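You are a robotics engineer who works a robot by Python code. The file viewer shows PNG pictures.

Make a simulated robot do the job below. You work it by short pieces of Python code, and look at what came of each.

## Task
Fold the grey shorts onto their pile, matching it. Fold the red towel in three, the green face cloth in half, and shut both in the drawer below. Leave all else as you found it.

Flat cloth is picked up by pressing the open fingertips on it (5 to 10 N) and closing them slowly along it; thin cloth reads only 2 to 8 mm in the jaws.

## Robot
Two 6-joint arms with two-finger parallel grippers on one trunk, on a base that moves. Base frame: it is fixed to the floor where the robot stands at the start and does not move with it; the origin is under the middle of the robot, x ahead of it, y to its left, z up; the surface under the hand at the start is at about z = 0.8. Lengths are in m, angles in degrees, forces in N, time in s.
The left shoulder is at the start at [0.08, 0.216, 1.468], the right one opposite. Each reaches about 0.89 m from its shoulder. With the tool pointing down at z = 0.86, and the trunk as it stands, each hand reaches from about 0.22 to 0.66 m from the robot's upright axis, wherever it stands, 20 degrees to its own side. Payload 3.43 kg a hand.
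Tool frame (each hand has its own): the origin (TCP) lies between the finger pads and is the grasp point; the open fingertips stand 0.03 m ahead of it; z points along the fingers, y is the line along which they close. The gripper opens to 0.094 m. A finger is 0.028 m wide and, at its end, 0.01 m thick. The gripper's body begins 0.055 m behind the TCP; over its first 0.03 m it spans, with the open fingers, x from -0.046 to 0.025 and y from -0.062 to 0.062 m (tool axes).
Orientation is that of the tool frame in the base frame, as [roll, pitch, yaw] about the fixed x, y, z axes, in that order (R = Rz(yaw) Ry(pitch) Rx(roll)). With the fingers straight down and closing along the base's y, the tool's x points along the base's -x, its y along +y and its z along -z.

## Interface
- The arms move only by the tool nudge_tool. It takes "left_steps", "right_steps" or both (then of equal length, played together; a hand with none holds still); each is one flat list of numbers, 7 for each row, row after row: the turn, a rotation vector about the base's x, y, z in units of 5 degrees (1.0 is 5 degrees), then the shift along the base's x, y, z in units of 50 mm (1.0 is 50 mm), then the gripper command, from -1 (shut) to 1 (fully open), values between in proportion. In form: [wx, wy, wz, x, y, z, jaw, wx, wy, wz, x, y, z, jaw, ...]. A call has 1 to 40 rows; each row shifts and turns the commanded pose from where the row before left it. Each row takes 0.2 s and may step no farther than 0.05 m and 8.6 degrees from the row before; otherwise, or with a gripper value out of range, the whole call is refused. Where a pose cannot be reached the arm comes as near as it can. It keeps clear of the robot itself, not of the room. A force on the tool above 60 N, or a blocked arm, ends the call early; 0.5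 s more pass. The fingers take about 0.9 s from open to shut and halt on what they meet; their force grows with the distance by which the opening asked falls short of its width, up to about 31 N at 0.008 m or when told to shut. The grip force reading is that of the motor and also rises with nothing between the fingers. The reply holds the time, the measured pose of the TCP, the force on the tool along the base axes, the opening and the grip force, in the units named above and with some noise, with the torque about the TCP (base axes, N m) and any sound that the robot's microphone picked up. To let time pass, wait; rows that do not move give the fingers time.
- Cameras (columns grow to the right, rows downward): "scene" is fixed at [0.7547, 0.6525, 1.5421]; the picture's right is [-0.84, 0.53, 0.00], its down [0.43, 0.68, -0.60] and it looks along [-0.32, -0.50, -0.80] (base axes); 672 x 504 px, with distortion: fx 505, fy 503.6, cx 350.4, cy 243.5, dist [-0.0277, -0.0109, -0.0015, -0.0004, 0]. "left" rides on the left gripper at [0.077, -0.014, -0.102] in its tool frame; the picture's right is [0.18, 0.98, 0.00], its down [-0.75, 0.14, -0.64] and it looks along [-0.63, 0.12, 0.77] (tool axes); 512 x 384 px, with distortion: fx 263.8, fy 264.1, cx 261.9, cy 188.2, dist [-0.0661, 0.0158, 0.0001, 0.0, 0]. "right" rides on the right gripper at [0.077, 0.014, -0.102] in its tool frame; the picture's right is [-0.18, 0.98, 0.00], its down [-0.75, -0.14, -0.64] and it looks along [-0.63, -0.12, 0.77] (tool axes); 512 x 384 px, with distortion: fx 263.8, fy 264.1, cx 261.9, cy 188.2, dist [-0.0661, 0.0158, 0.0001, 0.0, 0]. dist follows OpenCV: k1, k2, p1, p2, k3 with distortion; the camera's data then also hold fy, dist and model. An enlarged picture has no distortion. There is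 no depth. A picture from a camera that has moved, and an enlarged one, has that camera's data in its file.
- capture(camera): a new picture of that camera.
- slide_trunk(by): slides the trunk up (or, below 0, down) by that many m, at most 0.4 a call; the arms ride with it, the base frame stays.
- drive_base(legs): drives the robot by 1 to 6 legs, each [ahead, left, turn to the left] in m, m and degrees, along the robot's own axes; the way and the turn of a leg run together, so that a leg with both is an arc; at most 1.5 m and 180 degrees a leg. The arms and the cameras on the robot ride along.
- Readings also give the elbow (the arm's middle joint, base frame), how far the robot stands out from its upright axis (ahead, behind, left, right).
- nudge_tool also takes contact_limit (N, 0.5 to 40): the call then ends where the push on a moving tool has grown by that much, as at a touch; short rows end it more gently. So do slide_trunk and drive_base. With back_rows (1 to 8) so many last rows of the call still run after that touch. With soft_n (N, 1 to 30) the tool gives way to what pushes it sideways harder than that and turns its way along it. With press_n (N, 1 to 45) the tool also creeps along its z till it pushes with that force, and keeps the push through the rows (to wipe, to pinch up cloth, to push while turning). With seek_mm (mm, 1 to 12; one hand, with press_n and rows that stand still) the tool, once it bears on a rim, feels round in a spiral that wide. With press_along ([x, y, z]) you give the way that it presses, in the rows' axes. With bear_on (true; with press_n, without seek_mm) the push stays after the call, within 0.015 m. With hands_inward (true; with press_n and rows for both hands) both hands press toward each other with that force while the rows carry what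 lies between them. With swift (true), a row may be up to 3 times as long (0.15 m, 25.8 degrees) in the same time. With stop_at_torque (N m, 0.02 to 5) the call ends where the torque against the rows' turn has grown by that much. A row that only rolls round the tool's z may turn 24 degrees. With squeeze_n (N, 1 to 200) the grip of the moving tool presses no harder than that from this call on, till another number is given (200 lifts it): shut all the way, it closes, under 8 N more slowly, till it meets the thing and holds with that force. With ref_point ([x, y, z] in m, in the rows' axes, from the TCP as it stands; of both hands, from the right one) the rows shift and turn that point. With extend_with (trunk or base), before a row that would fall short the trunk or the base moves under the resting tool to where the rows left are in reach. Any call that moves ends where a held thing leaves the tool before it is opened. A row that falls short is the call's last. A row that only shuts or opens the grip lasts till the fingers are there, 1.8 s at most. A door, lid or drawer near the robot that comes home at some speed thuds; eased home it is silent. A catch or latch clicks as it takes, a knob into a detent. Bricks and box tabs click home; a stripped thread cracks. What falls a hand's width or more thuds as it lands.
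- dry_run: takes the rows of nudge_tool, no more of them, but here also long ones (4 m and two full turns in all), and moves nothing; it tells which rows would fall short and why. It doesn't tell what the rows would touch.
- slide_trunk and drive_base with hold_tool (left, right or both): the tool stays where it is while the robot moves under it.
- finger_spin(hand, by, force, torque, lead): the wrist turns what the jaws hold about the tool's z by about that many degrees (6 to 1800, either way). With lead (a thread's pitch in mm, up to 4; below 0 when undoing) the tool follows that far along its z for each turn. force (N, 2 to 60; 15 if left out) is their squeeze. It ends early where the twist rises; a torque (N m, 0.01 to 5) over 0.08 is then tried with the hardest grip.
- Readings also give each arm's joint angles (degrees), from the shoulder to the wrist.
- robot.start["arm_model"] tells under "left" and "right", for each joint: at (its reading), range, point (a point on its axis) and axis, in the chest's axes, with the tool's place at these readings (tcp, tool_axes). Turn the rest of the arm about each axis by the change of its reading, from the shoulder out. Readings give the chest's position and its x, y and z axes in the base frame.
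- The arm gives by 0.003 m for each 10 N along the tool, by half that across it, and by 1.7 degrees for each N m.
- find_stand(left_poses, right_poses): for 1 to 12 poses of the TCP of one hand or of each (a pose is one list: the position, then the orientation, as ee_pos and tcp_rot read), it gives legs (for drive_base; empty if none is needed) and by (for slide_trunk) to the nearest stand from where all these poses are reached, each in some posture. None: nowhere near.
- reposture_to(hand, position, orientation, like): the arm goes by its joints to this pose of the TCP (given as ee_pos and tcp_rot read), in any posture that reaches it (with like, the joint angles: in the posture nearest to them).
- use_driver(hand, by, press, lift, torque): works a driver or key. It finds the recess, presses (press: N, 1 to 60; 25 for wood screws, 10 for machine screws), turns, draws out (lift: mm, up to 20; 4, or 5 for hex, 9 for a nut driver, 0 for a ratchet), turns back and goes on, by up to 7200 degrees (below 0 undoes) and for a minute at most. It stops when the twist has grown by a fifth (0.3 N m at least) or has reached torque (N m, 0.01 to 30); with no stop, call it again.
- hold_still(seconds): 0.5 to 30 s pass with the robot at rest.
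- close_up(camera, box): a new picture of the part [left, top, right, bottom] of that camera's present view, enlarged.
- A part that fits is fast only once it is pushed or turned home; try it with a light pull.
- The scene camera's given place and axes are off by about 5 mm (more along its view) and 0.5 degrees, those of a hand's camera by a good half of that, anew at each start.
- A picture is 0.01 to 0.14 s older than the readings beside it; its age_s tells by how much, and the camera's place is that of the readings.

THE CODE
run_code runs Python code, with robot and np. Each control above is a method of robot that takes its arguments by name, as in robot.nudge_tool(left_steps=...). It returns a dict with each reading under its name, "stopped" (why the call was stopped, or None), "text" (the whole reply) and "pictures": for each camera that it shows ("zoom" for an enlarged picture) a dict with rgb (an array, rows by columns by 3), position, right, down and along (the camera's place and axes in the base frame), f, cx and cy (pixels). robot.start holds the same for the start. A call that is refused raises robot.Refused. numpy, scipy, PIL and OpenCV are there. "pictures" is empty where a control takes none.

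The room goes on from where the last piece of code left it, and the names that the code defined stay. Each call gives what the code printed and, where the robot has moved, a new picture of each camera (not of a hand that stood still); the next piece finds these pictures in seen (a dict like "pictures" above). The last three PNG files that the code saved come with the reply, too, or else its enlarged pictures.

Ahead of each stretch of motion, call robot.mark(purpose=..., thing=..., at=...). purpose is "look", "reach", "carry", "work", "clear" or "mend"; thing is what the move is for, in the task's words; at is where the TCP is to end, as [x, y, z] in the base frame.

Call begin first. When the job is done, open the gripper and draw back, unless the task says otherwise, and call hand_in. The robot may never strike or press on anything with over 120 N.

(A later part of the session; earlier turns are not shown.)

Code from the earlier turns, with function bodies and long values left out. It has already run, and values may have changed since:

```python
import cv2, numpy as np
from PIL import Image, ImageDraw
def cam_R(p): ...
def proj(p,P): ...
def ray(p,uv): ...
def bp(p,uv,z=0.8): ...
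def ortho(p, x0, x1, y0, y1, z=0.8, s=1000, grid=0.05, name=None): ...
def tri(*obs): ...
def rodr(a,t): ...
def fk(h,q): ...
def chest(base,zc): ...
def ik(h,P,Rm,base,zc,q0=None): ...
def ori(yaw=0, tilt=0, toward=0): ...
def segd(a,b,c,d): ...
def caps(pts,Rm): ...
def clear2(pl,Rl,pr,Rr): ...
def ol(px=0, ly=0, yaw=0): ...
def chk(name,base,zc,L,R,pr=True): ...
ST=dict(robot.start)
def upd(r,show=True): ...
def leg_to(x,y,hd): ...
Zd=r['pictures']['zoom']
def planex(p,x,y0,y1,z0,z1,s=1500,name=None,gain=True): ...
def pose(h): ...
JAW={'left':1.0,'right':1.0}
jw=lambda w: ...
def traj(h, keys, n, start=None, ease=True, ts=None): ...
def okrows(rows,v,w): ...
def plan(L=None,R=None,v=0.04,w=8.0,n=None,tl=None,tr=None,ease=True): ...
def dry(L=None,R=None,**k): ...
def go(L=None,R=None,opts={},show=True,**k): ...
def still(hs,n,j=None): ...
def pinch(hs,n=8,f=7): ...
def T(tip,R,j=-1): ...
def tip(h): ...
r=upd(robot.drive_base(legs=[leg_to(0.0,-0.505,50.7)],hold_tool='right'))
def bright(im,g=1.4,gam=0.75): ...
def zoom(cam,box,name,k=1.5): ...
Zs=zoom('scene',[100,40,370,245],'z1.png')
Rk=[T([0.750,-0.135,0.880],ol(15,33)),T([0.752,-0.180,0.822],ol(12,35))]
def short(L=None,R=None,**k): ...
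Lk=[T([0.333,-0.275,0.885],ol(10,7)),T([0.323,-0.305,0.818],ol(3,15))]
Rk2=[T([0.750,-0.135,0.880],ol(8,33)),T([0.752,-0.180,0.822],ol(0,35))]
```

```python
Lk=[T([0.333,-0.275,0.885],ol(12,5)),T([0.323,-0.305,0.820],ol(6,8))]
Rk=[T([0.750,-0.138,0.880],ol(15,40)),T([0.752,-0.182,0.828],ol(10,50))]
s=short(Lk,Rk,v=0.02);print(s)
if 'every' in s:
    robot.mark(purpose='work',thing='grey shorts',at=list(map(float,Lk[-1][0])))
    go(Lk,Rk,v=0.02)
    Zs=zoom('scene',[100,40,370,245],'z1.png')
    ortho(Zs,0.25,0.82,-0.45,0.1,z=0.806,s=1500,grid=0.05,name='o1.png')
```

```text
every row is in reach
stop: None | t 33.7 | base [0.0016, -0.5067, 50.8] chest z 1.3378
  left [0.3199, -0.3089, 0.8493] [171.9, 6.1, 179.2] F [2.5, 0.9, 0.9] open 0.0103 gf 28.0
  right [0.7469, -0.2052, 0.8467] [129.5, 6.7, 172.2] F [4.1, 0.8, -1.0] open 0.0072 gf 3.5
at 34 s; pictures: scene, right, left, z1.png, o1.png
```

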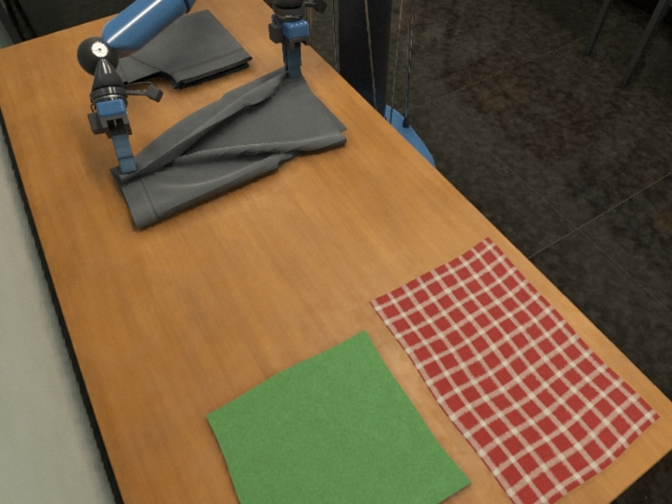

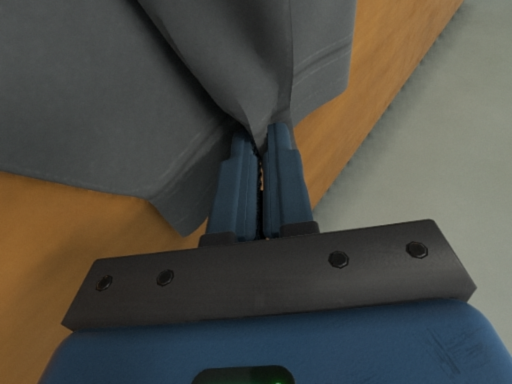

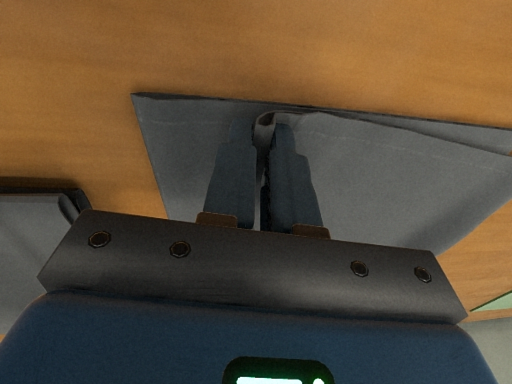

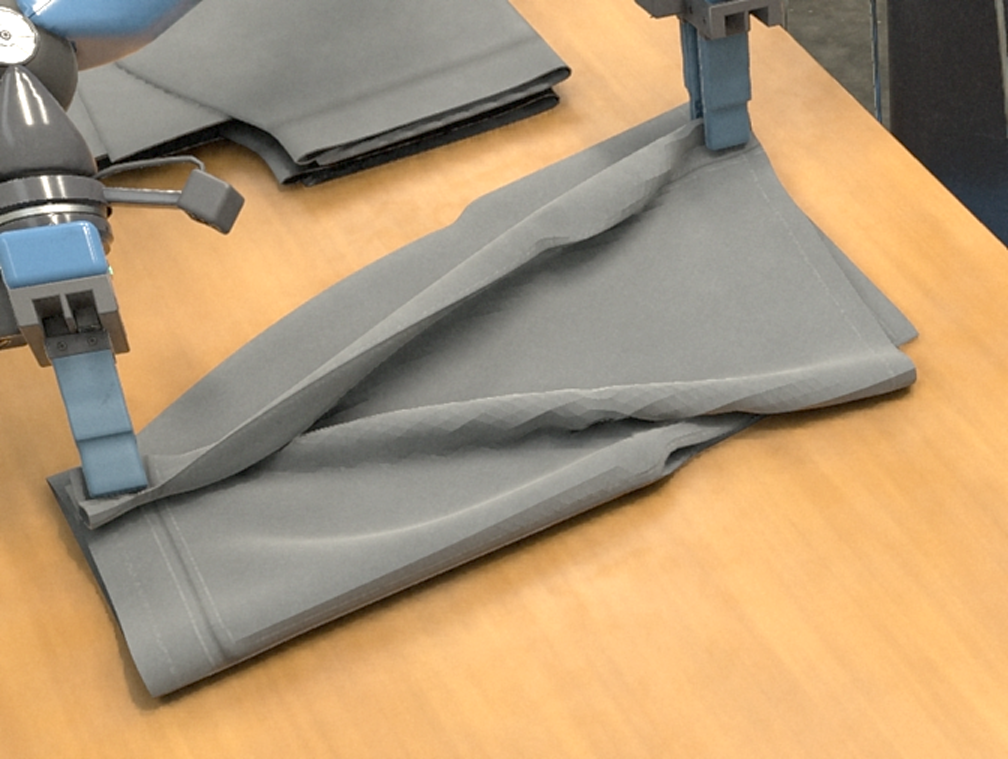

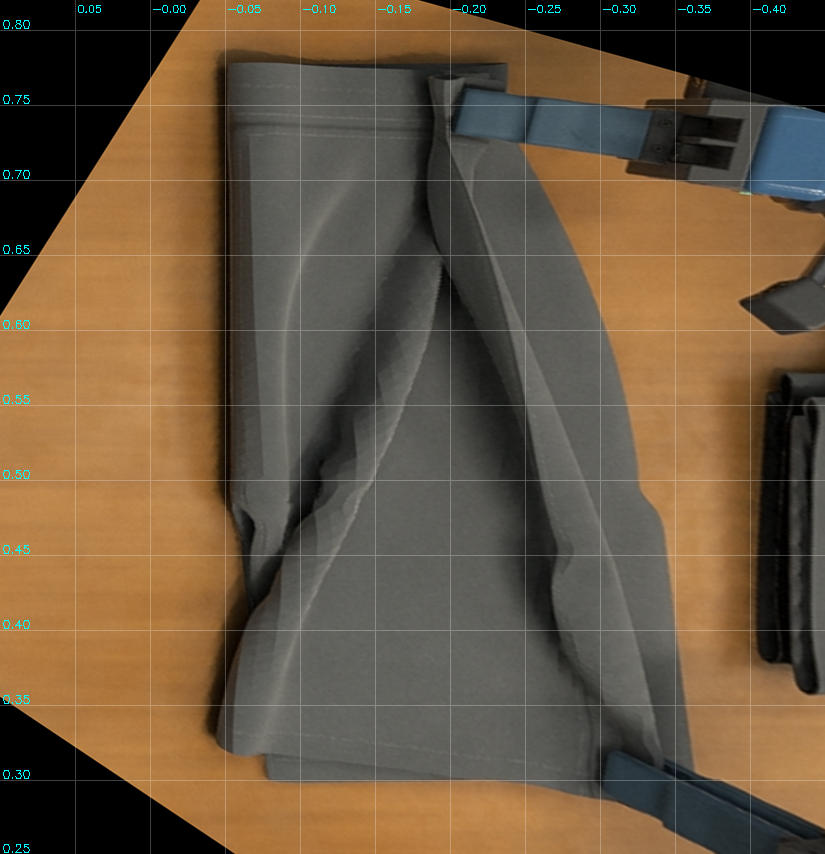

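```python
zoom('left',[190,70,350,190],'z1.png')
p=robot.capture(camera='left')['pictures']['left']
ortho(p,0.25,0.5,-0.45,0.0,z=0.806,s=2200,grid=0.05,name='o1.png')
for px,ly in [(6,0),(6,-3),(12,0),(15,3),(6,-6)]:
    print(px,ly,short([T([0.318,-0.345,0.820],ol(px,ly))],None,v=0.015))
```

```text
6 0 every row is in reach
6 -3 every row is in reach
12 0 every row is in reach
15 3 left hand would fall short: row 3, 4 (row 3: the arm would meet the robot's body; short by 0.004 m and 1.0 degrees; no clear posture reaches the last 
6 -6 every row is in reach
at 34 s; pictures: scene, z1.png, o1.png
```

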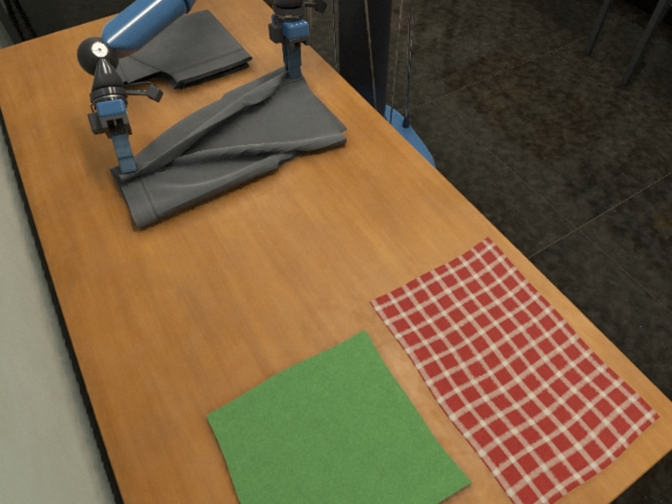

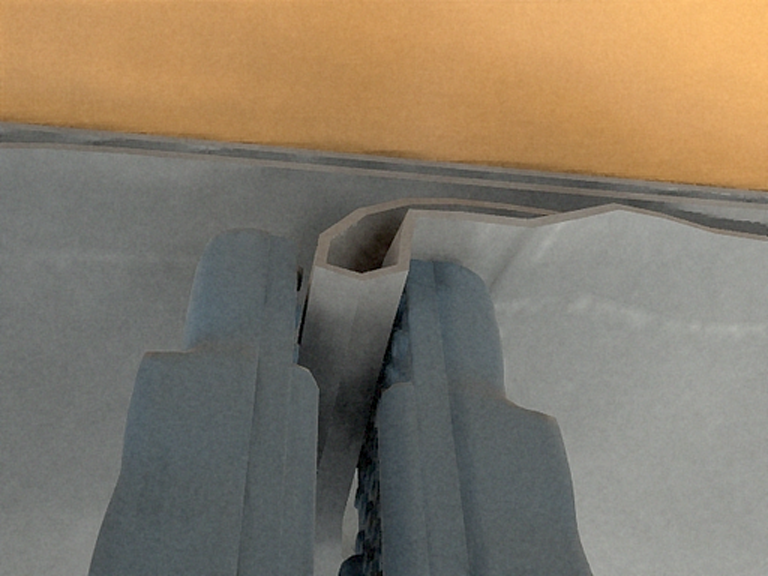

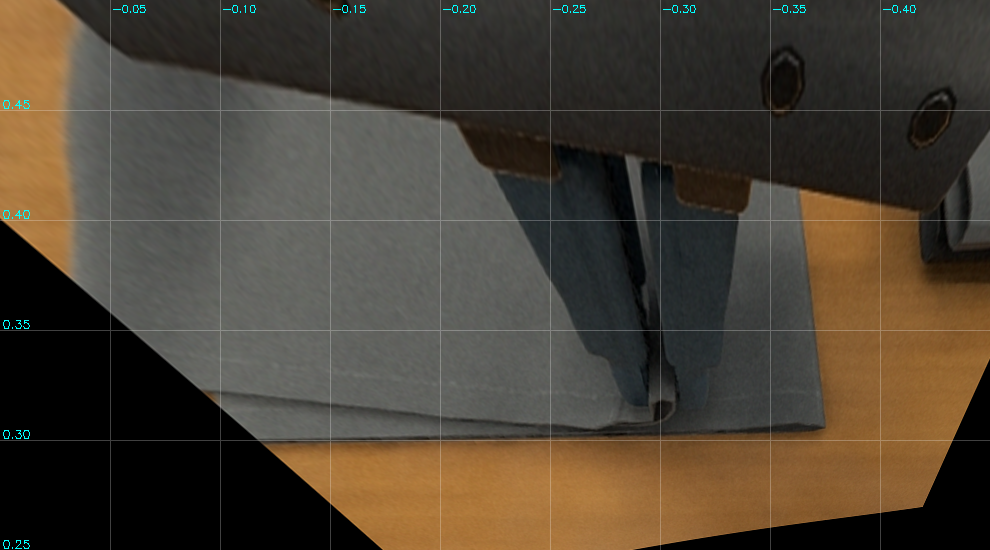

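```python
Lk=[T([0.318,-0.350,0.819],ol(6,-2))]
s=short(Lk,None,v=0.012);print(s)
if 'every' in s:
    robot.mark(purpose='work',thing='grey shorts',at=list(map(float,Lk[-1][0])))
    go(Lk,None,v=0.012)
    Zs=zoom('scene',[100,40,370,245],'z1.png')
    ortho(Zs,0.25,0.82,-0.45,0.1,z=0.806,s=1500,grid=0.05,name='o1.png')
```

```text
every row is in reach
stop: None | t 35.4 | base [0.0016, -0.5067, 50.8] chest z 1.3378
  left [0.3167, -0.3485, 0.8497] [-178.1, 5.9, -179.6] F [5.7, 4.6, 0.6] open 0.0098 gf 26.5
  right [0.7455, -0.2055, 0.8466] [129.7, 6.6, 172.5] F [0.3, -1.4, -0.5] open 0.0072 gf 3.3
at 36 s; pictures: scene, left, z1.png, o1.png
```

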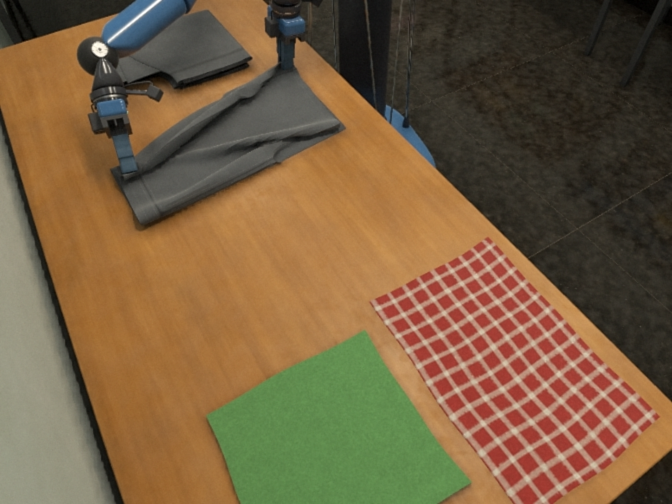

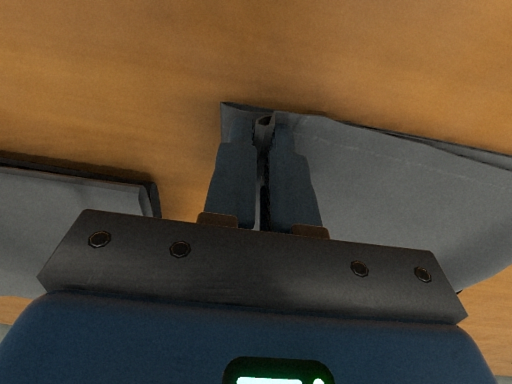

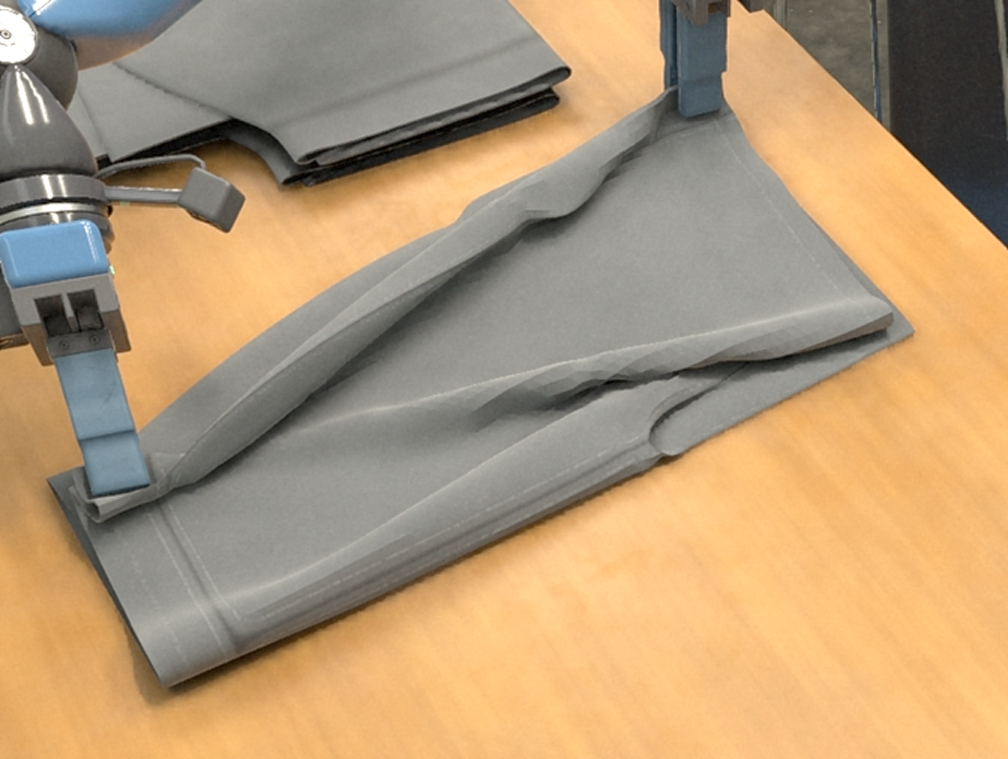

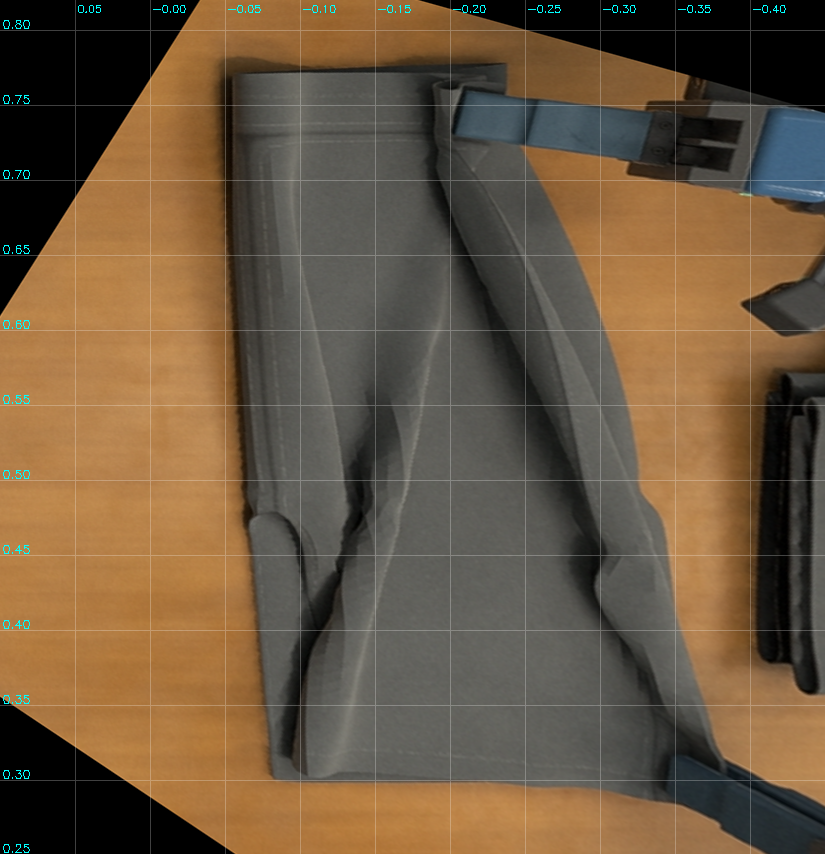

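```python
j=jw(0.032)
Lk=[T([0.320,-0.351,0.820],ol(6,-2),j),T([0.322,-0.378,0.826],ol(6,-10),j),T([0.345,-0.375,0.895],ol(8,-10),j)]
Rk=[T([0.752,-0.186,0.832],ol(10,50),j),T([0.752,-0.235,0.838],ol(10,42),j),T([0.735,-0.27,0.895],ol(10,25),j)]
tt=[0.3,0.65,1]
s=short(Lk,Rk,n=12,tl=tt,tr=tt,ease=False);print(s)
if 'every' in s:
    robot.mark(purpose='clear',thing='grey shorts',at=list(map(float,Lk[-1][0])))
    go(Lk,Rk,n=12,tl=tt,tr=tt,ease=False)
    Zs=zoom('scene',[100,40,370,245],'z1.png')
    ortho(Zs,0.25,0.82,-0.45,0.1,z=0.806,s=1500,grid=0.05,name='o1.png')
```

```text
every row is in reach
stop: None | t 40.4 | base [0.0016, -0.5067, 50.8] chest z 1.3378
  left [0.3389, -0.371, 0.9235] [-169.6, 7.8, -178.6] F [-0.1, 0.7, 0.3] open 0.0319 gf 0.1
  right [0.731, -0.2819, 0.9219] [154.7, 8.8, 175.4] F [3.7, 1.7, -2.5] open 0.0319 gf 0.0
at 40 s; pictures: scene, right, left, z1.png, o1.png
```

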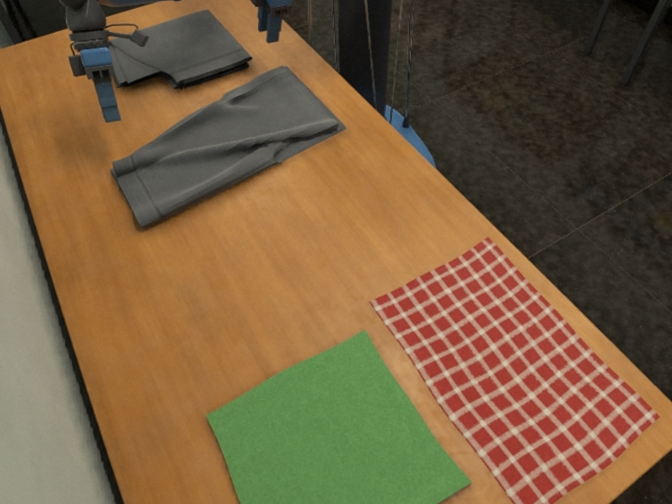

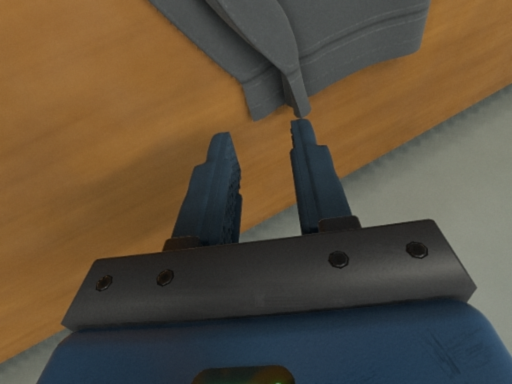

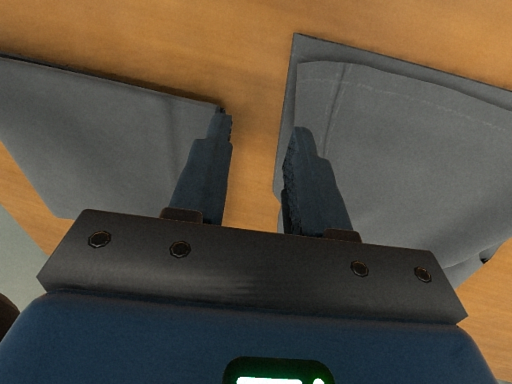

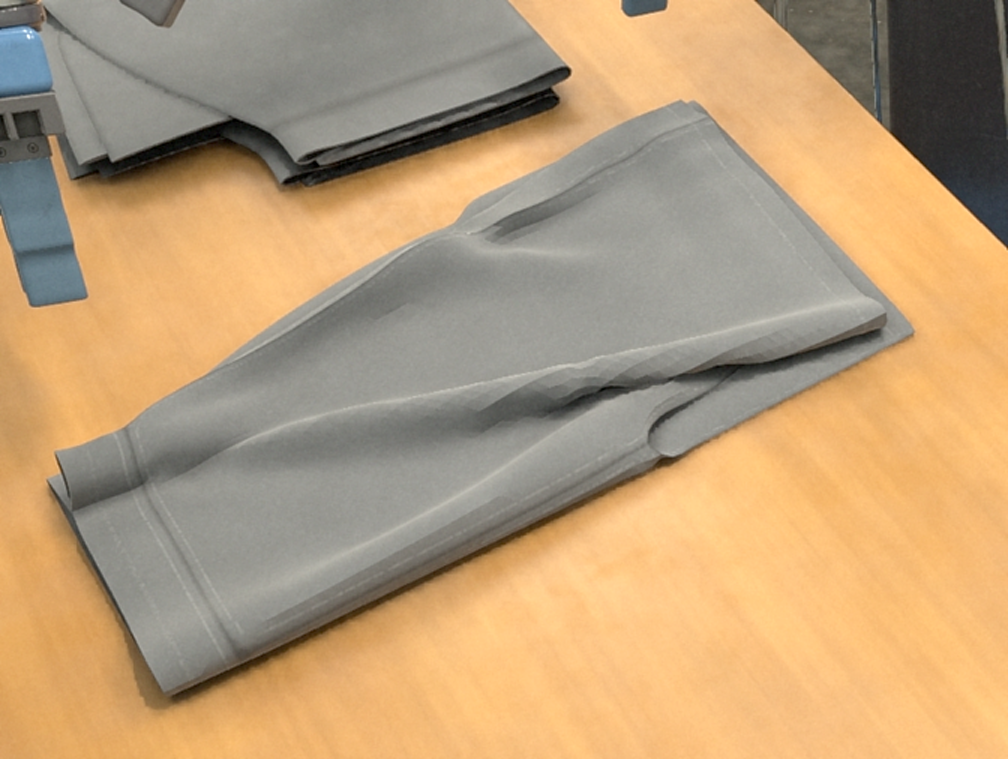

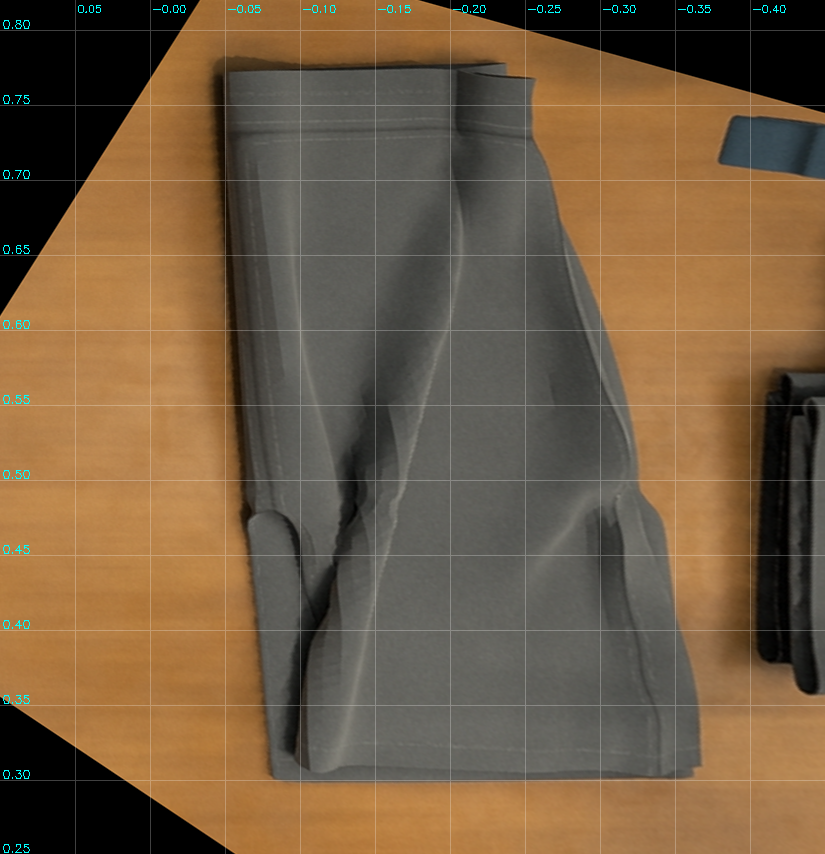

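```python
print('leg foot',bp(Zd,(820/2,335/2),0).round(3))
def og(yaw,lean=0,tilt=0):
    # tool turned by yaw; lean: fingers point toward its closing axis (+y at yaw 0); tilt: fingers point away from the camera side
    return rodr([0,0,1],np.radians(yaw))@ol(tilt,lean)
P=(0,-0.35,30)
chk('pinch',P,1.338,T([0.497,-0.108,0.806],og(-90))[:2],T([0.497,-0.305,0.806],og(-90))[:2])
chk('strok',P,1.338,T([0.497,-0.108,0.806],og(-90))[:2],T([0.497,-0.27,0.806],og(-90))[:2])
for zc in (1.45,1.505):
  chk('lift',P,zc,T([0.52,-0.108,1.09],og(-90,25))[:2],T([0.52,-0.305,1.09],og(-90,25))[:2])
for E in [(-0.07,-0.72,35),(-0.07,-0.78,35),(-0.07,-0.78,45),(-0.07,-0.85,45)]:
  for zc in (1.35,1.42):
    print(E,zc)
    chk('touch',E,zc,T([0.424,-0.43,1.08],og(0,20,15))[:2],T([0.621,-0.43,1.08],og(0,30,0))[:2])
    chk('mid',E,zc,T([0.424,-0.55,0.95],og(0,15,15))[:2],T([0.621,-0.55,0.95],og(0,30,-5))[:2])
    chk('end',E,zc,T([0.424,-0.645,0.85],og(0,10,15))[:2],T([0.621,-0.645,0.85],og(0,30,-8))[:2])
```

```text
leg foot [0.246 0.674 0.   ]
pinch  eL 0.000 eR 0.000 clr 0.035 [-28.  31.  65.   0. -96. -92.] [  -1.    4.  104.   -0. -108.  121.] elb z 1.05 0.98
strok  eL 0.000 eR 0.000 clr -0.000 [-28.  31.  65.   0. -96. -92.] [  -5.    7.  101.   -0. -107.  125.] elb z 1.05 0.98
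lift   eL 0.000 eR 0.004 clr 0.035 [ -28.   25.  103.    1. -103.  -92.] [  -8.    4.  133.  -17. -115.  118.] elb z 1.14 1.09
lift   eL 0.000 eR 0.000 clr 0.035 [-28.  21.  98.   1. -94. -92.] [  -8.   -1.  127.  -16. -106.  121.] elb z 1.18 1.14
(-0.07, -0.72, 35) 1.35
touch  eL 0.017 eR 0.000 clr 0.063 [ -36.   35.  101.  -23. -115.  -16.] [   4.   49.   73.   26. -105.   42.] elb z 1.08 1.14
mid    eL 0.000 eR 0.000 clr 0.047 [ -48.   29.   90.  -18. -106.    4.] [  16.   36.   74.   31. -103.   27.] elb z 1.05 1.08
end    eL 0.000 eR 0.000 clr 0.012 [-56.  29.  72. -14. -90.  18.] [ 25.  32.  63.  31. -97.  11.] elb z 1.05 1.06
(-0.07, -0.72, 35) 1.42
touch  eL 0.000 eR 0.000 clr 0.066 [ -36.   31.   97.  -21. -111.  -12.] [  4.  45.  69.  26. -97.  38.] elb z 1.13 1.19
mid    eL 0.000 eR 0.000 clr 0.040 [-48.  26.  82. -18. -95.   7.] [ 16.  34.  65.  30. -93.  21.] elb z 1.11 1.14
end    eL 0.000 eR 0.000 clr 0.025 [-56.  29.  59. -15. -77.  21.] [ 25.  34.  46.  31. -85.   3.] elb z 1.12 1.14
(-0.07, -0.78, 35) 1.35
touch  eL 0.010 eR 0.000 clr 0.065 [ -29.   36.  100.  -20. -115.  -21.] [ -1.  55.  61.  24. -97.  43.] elb z 1.08 1.17
mid    eL 0.000 eR 0.000 clr 0.066 [ -41.   27.   92.  -17. -105.   -2.] [ 10.  40.  67.  29. -97.  30.] elb z 1.05 1.10
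end    eL 0.000 eR 0.000 clr 0.042 [-49.  26.  77. -13. -90.  12.] [ 19.  35.  58.  31. -92.  15.] elb z 1.04 1.07
(-0.07, -0.78, 35) 1.42
touch  eL 0.000 eR 0.000 clr 0.068 [ -29.   31.   96.  -19. -109.  -17.] [ -1.  51.  56.  24. -89.  39.] elb z 1.13 1.22
mid    eL 0.000 eR 0.000 clr 0.061 [-41.  24.  84. -16. -94.   1.] [ 10.  39.  56.  29. -87.  24.] elb z 1.10 1.16
end    eL 0.000 eR 0.000 clr 0.056 [-49.  26.  65. -13. -78.  15.] [ 19.  38.  39.  32. -79.   7.] elb z 1.11 1.16
(-0.07, -0.78, 45) 1.35
touch  eL 0.000 eR 0.000 clr 0.068 [ -38.   43.   89.  -19. -113.  -20.] [  11.   49.   74.   25. -104.   45.] elb z 1.11 1.14
mid    eL 0.000 eR 0.000 clr 0.060 [ -49.   33.   83.  -16. -101.   -3.] [  22.   34.   77.   30. -102.   30.] elb z 1.07 1.07
end    eL 0.000 eR 0.000 clr 0.030 [-57.  32.  67. -13. -86.  10.] [ 32.  29.  68.  31. -97.  14.] elb z 1.06 1.05
(-0.07, -0.78, 45) 1.42
touch  eL 0.000 eR 0.000 clr 0.068 [ -38.   37.   86.  -18. -104.  -17.] [ 11.  44.  70.  25. -96.  41.] elb z 1.15 1.19
mid    eL 0.000 eR 0.000 clr 0.053 [-49.  30.  74. -16. -90.   0.] [ 22.  32.  68.  30. -92.  25.] elb z 1.13 1.13
end    eL 0.000 eR 0.000 clr 0.034 [-57.  33.  53. -13. -73.  13.] [ 32.  31.  52.  31. -86.   7.] elb z 1.14 1.13
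(-0.07, -0.85, 45) 1.35
touch  eL 0.000 eR 0.000 clr 0.068 [ -31.   44.   86.  -16. -109.  -25.] [  5.  57.  59.  23. -95.  46.] elb z 1.12 1.18
mid    eL 0.000 eR 0.000 clr 0.080 [-41.  33.  83. -14. -99. -10.] [ 16.  40.  67.  29. -95.  33.] elb z 1.07 1.10
end    eL 0.000 eR 0.000 clr 0.061 [-50.  30.  70. -11. -86.   3.] [ 25.  33.  61.  31. -91.  19.] elb z 1.05 1.07
(-0.07, -0.85, 45) 1.42
touch  eL 0.000 eR 0.000 clr 0.068 [ -31.   39.   83.  -15. -101.  -22.] [  5.  53.  54.  23. -86.  42.] elb z 1.16 1.23
mid    eL 0.000 eR 0.000 clr 0.077 [-41.  30.  75. -14. -88.  -7.] [ 16.  39.  57.  29. -85.  28.] elb z 1.13 1.16
end    eL 0.000 eR 0.000 clr 0.069 [-50.  30.  57. -11. -73.   5.] [ 25.  36.  43.  32. -79.  11.] elb z 1.13 1.15
at 40 s; pictures: none, as the robot has not moved
```

```python
def simcheck(L=None,R=None,**k):
    kw,tj=plan(L,R,**k);base=ST['robot x, y, heading'];zc=ST['chest position'][2]
    n=len(list(tj.values())[0]);q={h:np.array(ST[h+'_joint angles']) for h in('left','right')};out=[]
    for i in range(n):
        d={}
        for h in q:
            p,Rm=tj[h][i] if h in tj else pose(h)
            q[h],e,pts=ik(h,p,Rm,base,zc,q[h]);d[h]=(pts,Rm,e)
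        out.append((clear2(d['left'][0],d['left'][1],d['right'][0],d['right'][1]),d['left'][2],d['right'][2],min(d['left'][0][2][2],d['right'][0][2][2])))
    o=np.array(out);print('n',n,'min clr %.3f (row %d) max err L %.3f R %.3f min elbow z %.2f'%(o[:,0].min(),o[:,0].argmin()+1,o[:,1].max(),o[:,2].max(),o[:,3].min()),'| dry:',robot.dry_run(**kw)['text'][:200])
    return o[:,0].min(),o[:,1:3].max()
robot.mark(purpose='reach',thing='grey shorts',at=[0.497,-0.108,0.875])
upd(robot.drive_base(legs=[leg_to(0,-0.35,30)]))
j=jw(0.085)
Lk=[T([0.45,-0.16,0.895],og(-62),jw(0.07)),T([0.497,-0.108,0.85],og(-90),j)]
Rk=[T([0.60,-0.32,0.895],og(-55,8,-5),jw(0.07)),T([0.497,-0.262,0.85],og(-90,0,-12),j)]
c,e=simcheck(Lk,Rk)
```

```text
stop: None | t 42.1 | base [-0.0006, -0.3474, 29.9] chest z 1.3378
  left [0.3616, -0.3422, 0.924] [-169.8, 7.7, 160.3] F [0.8, 0.7, 0.7] open 0.0319 gf 0.1
  right [0.7597, -0.4003, 0.923] [154.4, 8.7, 154.3] F [3.0, -0.1, 0.0] open 0.0319 gf 0.0
n 13 min clr 0.021 (row 12) max err L 0.007 R 0.000 min elbow z 0.98 | dry: left hand would fall short: row 5, 6 (row 5: joint 5 at its end (1 is at the shoulder); short by 0.029 m and 6.0 degrees; another posture of the arm reaches the last pose; with extend_with the robot l
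at 42 s; pictures: scene, right, left
```

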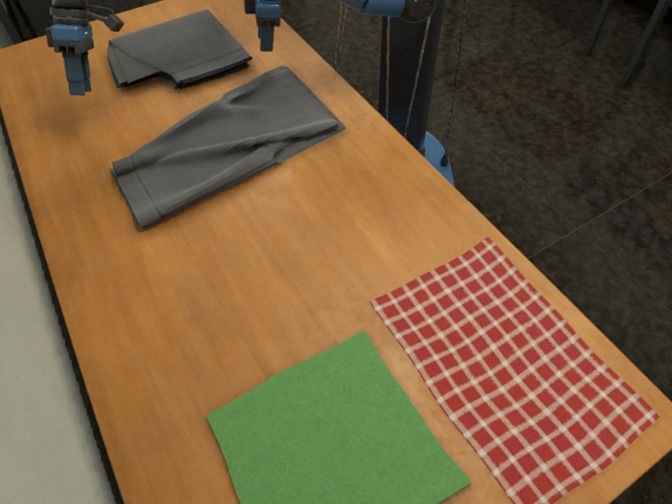

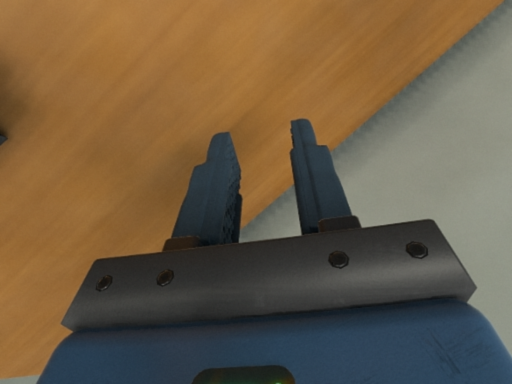

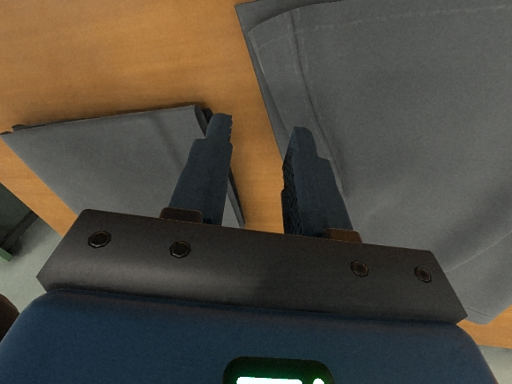

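```python
def safego(L=None,R=None,opts={},minclr=0.0,**k):
    c,e=simcheck(L,R,**k)
    kw,_=plan(L,R,**k)
    if 'every row' in robot.dry_run(**kw)['text'] and c>=minclr: return go(L,R,opts=opts,**k)
    print('NOT MOVED');return None
Lk=[T([0.46,-0.225,0.88],og(-55,5,8),jw(0.06)),T([0.497,-0.108,0.85],og(-90),j)]
Rk=[T([0.62,-0.33,0.895],og(-55,8,-5),jw(0.06)),T([0.497,-0.262,0.85],og(-90,0,-12),j)]
r=safego(Lk,Rk)
if r:
    p=robot.capture(camera='left')['pictures']['left'];ortho(p,0.35,0.65,-0.3,0.0,z=0.81,s=2500,grid=0.05,name='o1.png')
    p=robot.capture(camera='right')['pictures']['right'];ortho(p,0.3,0.75,-0.75,-0.2,z=0.83,s=1800,grid=0.05,name='o2.png')
```

```text
n 12 min clr 0.014 (row 10) max err L 0.000 R 0.000 min elbow z 0.98 | dry: every row is in reach
stop: None | t 45.2 | base [-0.0006, -0.3473, 29.9] chest z 1.3378
  left [0.4976, -0.1062, 0.8792] [-179.8, 0.0, 90.0] F [1.2, 0.7, 0.5] open 0.0859 gf 0.1
  right [0.4973, -0.2662, 0.8787] [-179.9, -12.1, 90.2] F [2.5, -1.4, 0.6] open 0.0859 gf 0.1
at 45 s; pictures: scene, right, left, o1.png, o2.png
```

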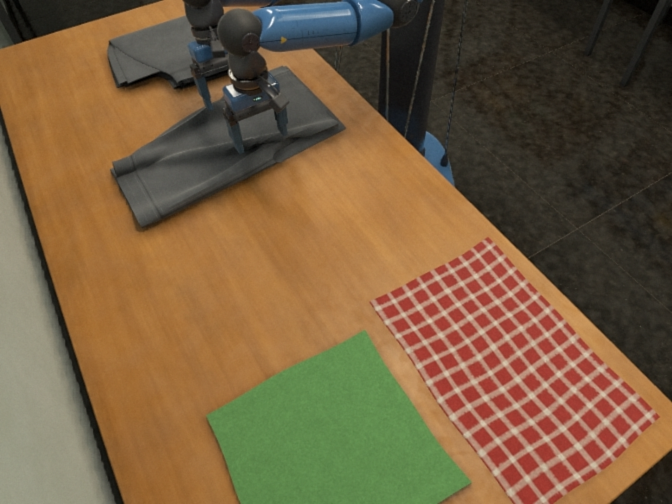

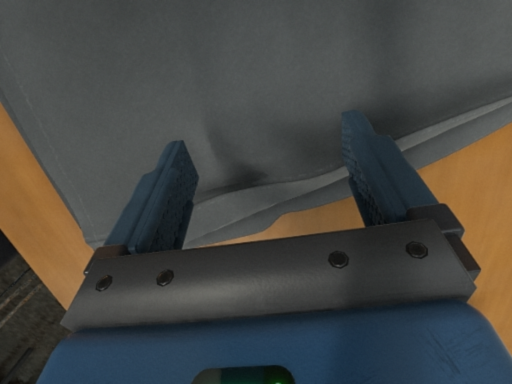

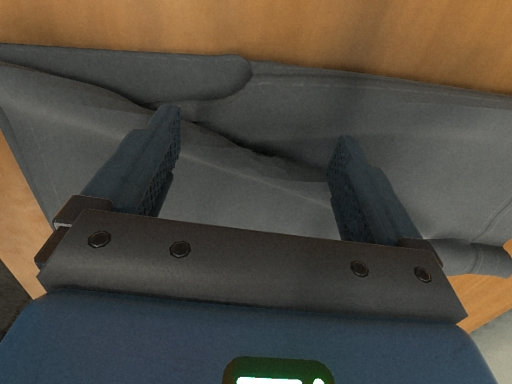

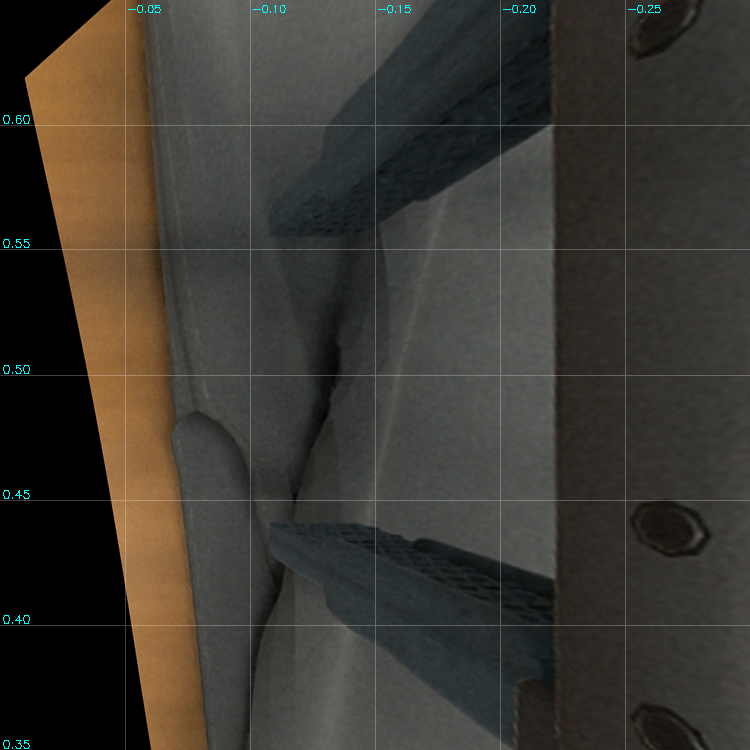

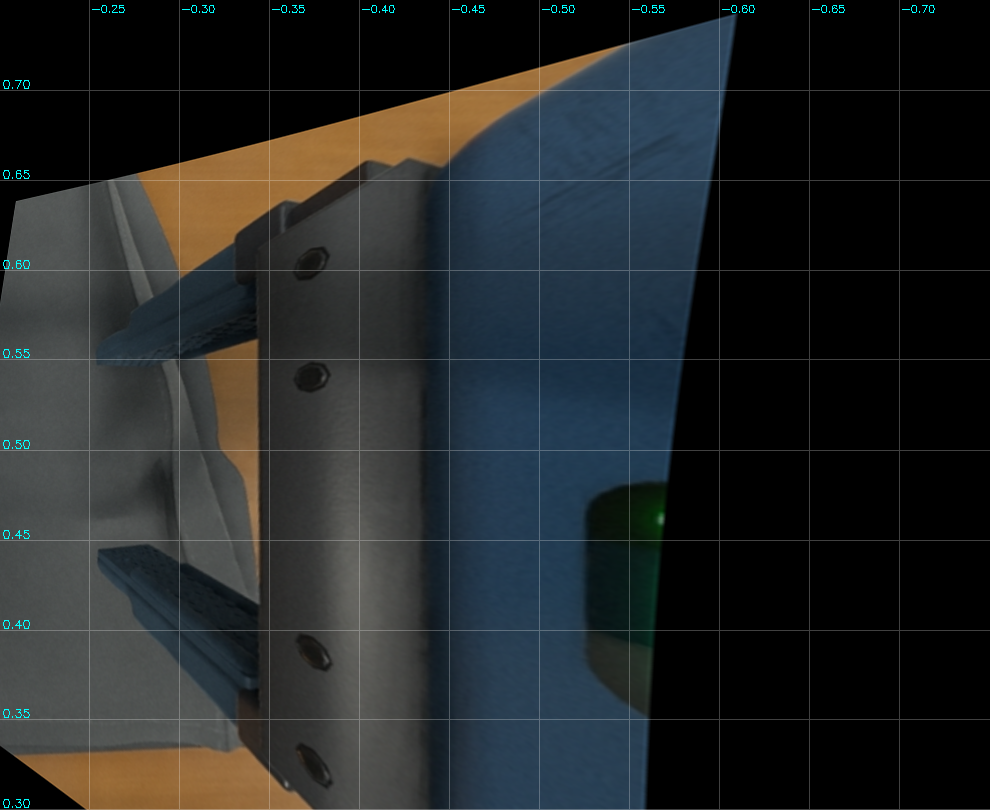

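```python
robot.mark(purpose='work',thing='grey shorts',at=[0.497,-0.297,0.835])
go([T([0.497,-0.103,0.810],og(-90),j)],[T([0.497,-0.258,0.812],og(-90,0,-12),j)],n=3)
upd(robot.nudge_tool(**still(['left','right'],5),press_n=5,press_along=[0,0,-1]))
tl,tr=tip('left'),tip('right');print(tl,tr)
Zs=zoom('scene',[100,40,370,245],'z1.png')
```

```text
stop: None | t 46.7 | base [-0.0006, -0.3473, 29.9] chest z 1.3378
  left [0.4968, -0.1033, 0.8402] [179.8, 0.3, 90.0] F [0.7, -0.3, 2.3] open 0.085 gf 0.1
  right [0.4972, -0.2644, 0.841] [179.9, -11.9, 89.8] F [0.7, 0.0, 0.2] open 0.083 gf 0.1
stop: None | t 48.7 | base [-0.0006, -0.3473, 29.9] chest z 1.3378
  left [0.4968, -0.1034, 0.8375] [179.8, 0.3, 90.0] F [0.8, -0.1, 3.5] open 0.085 gf 0.0
  right [0.4973, -0.2649, 0.8366] [-180.0, -11.9, 89.8] F [1.4, -0.2, 5.8] open 0.0859 gf 0.0
[ 0.49690472 -0.10355708  0.80750059] [ 0.49732159 -0.25871391  0.80724473]
at 49 s; pictures: scene, right, left, z1.png
```

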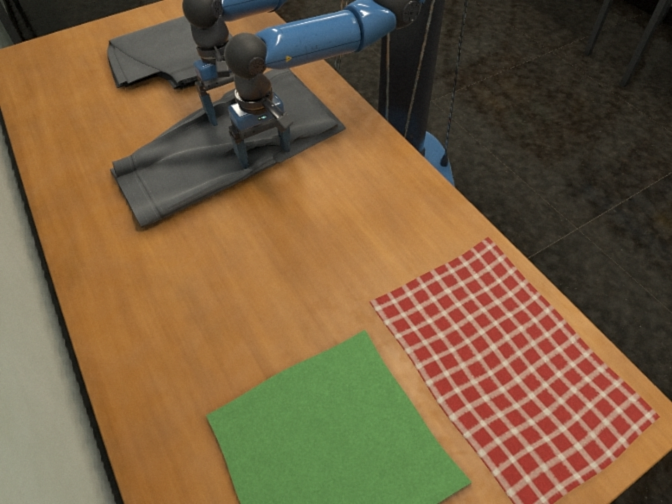

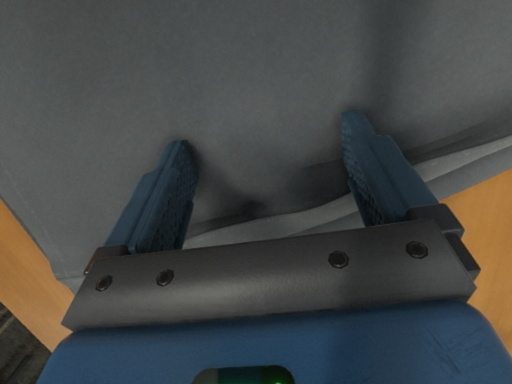

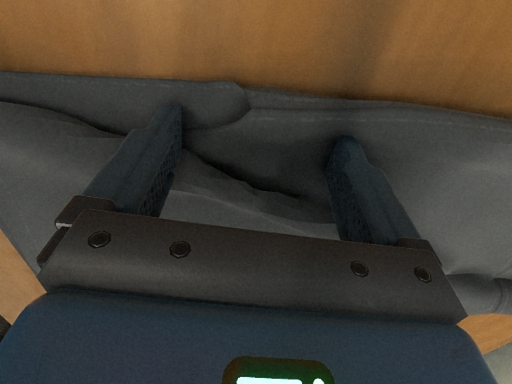

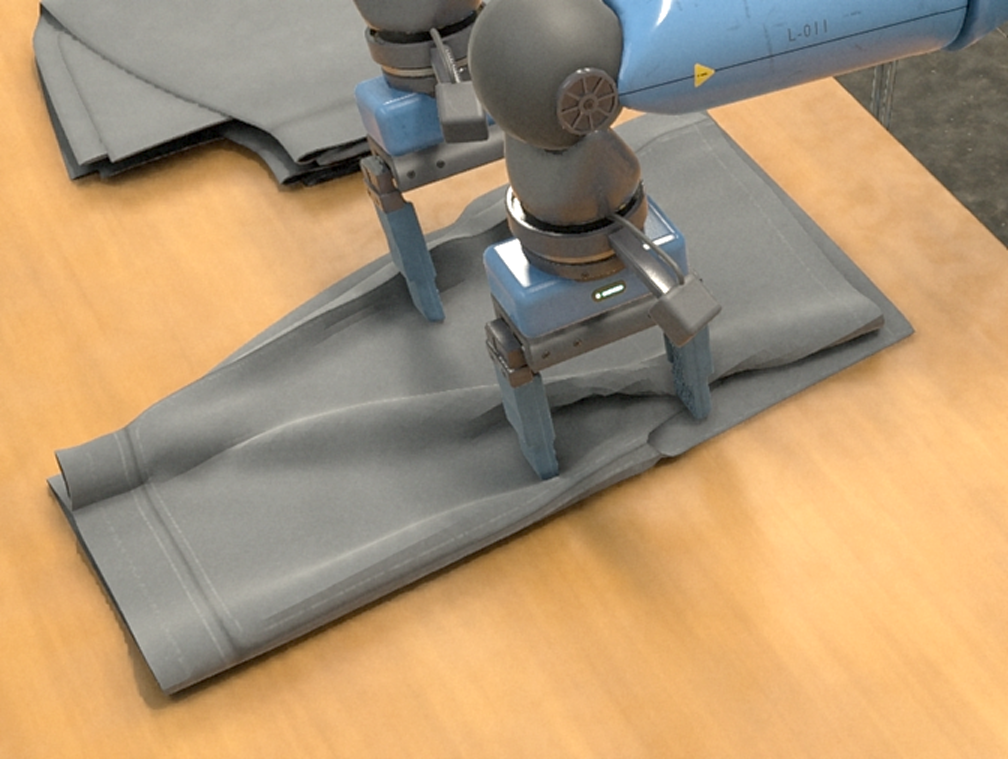

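```python
robot.mark(purpose='work',thing='grey shorts',at=[0.497,-0.297,0.835])
upd(robot.nudge_tool(**still(['left'],3),press_n=8,press_along=[0,0,-1],bear_on=True))
go(None,[T([0.497,-0.294,0.806],og(-90,0,-4),j)],n=7,opts=dict(press_n=3,press_along=[0,0,-1]))
print(tip('left'),tip('right'))
Zs=zoom('scene',[100,40,370,245],'z1.png')
```

```text
stop: None | t 49.5 | base [-0.0006, -0.3473, 29.9] chest z 1.3379
  left [0.4968, -0.1036, 0.8358] [179.8, 0.3, 90.0] F [1.0, -0.4, 5.7] open 0.085 gf 0.1
  right [0.4973, -0.265, 0.8367] [-180.0, -12.0, 89.7] F [1.5, -0.3, 5.6] open 0.0847 gf 0.0
stop: None | t 51.3 | base [-0.0006, -0.3473, 29.9] chest z 1.3378
  left [0.4969, -0.104, 0.8352] [179.8, 0.4, 90.1] F [0.2, -0.7, 7.7] open 0.0847 gf 0.1
  right [0.4964, -0.2958, 0.8362] [-179.9, -4.3, 90.2] F [-0.1, 2.3, 1.6] open 0.085 gf 0.0
[ 0.49700508 -0.10420925  0.80520091] [ 0.49633979 -0.29355084  0.80628449]
at 51 s; pictures: scene, right, z1.png
```

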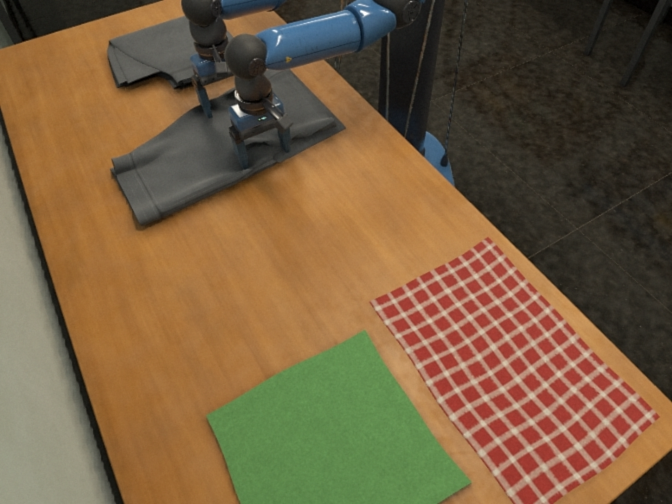

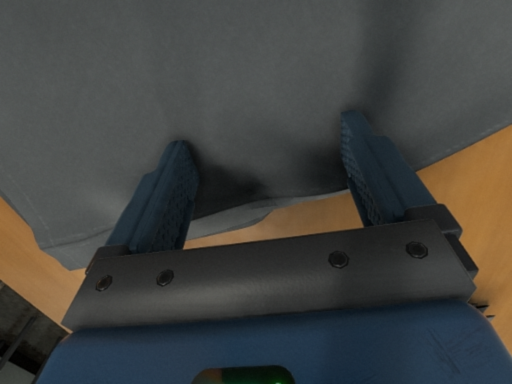

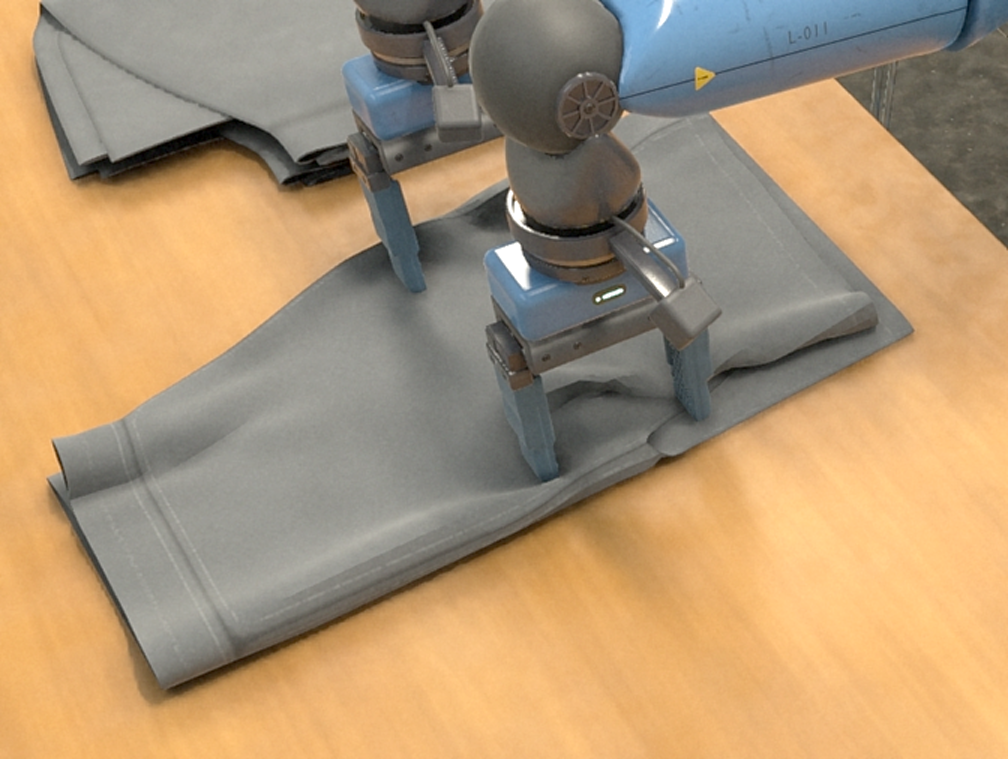

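```python
def pinch(hs,f=8,pre=2,step=0.012,last=0.021):
    kw={}
    w0=max((JAW[h]+1)*0.047 for h in hs);n=max(1,int(round((w0-last)/step)))
    for h in hs:
        js=[JAW[h]]*pre+list(np.linspace(JAW[h],jw(last),n+1)[1:])+[-1,-1]
        kw[h+'_steps']=[float(x) for a in js for x in [0,0,0,0,0,0,a]];JAW[h]=-1.0
    return upd(robot.nudge_tool(**kw,press_n=f,press_along=[0,0,-1],squeeze_n=30))
robot.mark(purpose='work',thing='grey shorts',at=[0.497,-0.296,0.835])
r=pinch(['left','right'],f=8,pre=3)
Zs=zoom('scene',[100,40,370,245],'z1.png')
zoom('left',[140,20,380,200],'z2.png');zoom('right',[140,60,380,240],'z3.png');
```

```text
stop: None | t 57.3 | base [-0.0006, -0.3473, 29.9] chest z 1.3379
  left [0.4971, -0.1044, 0.8362] [179.4, 0.2, 90.2] F [1.6, -2.0, 7.8] open 0.0084 gf 31.0
  right [0.4976, -0.2947, 0.8349] [179.9, -4.0, 90.3] F [2.6, 4.2, 10.3] open 0.0077 gf 13.8
at 57 s; pictures: scene, right, left, z1.png, z2.png, z3.png
```

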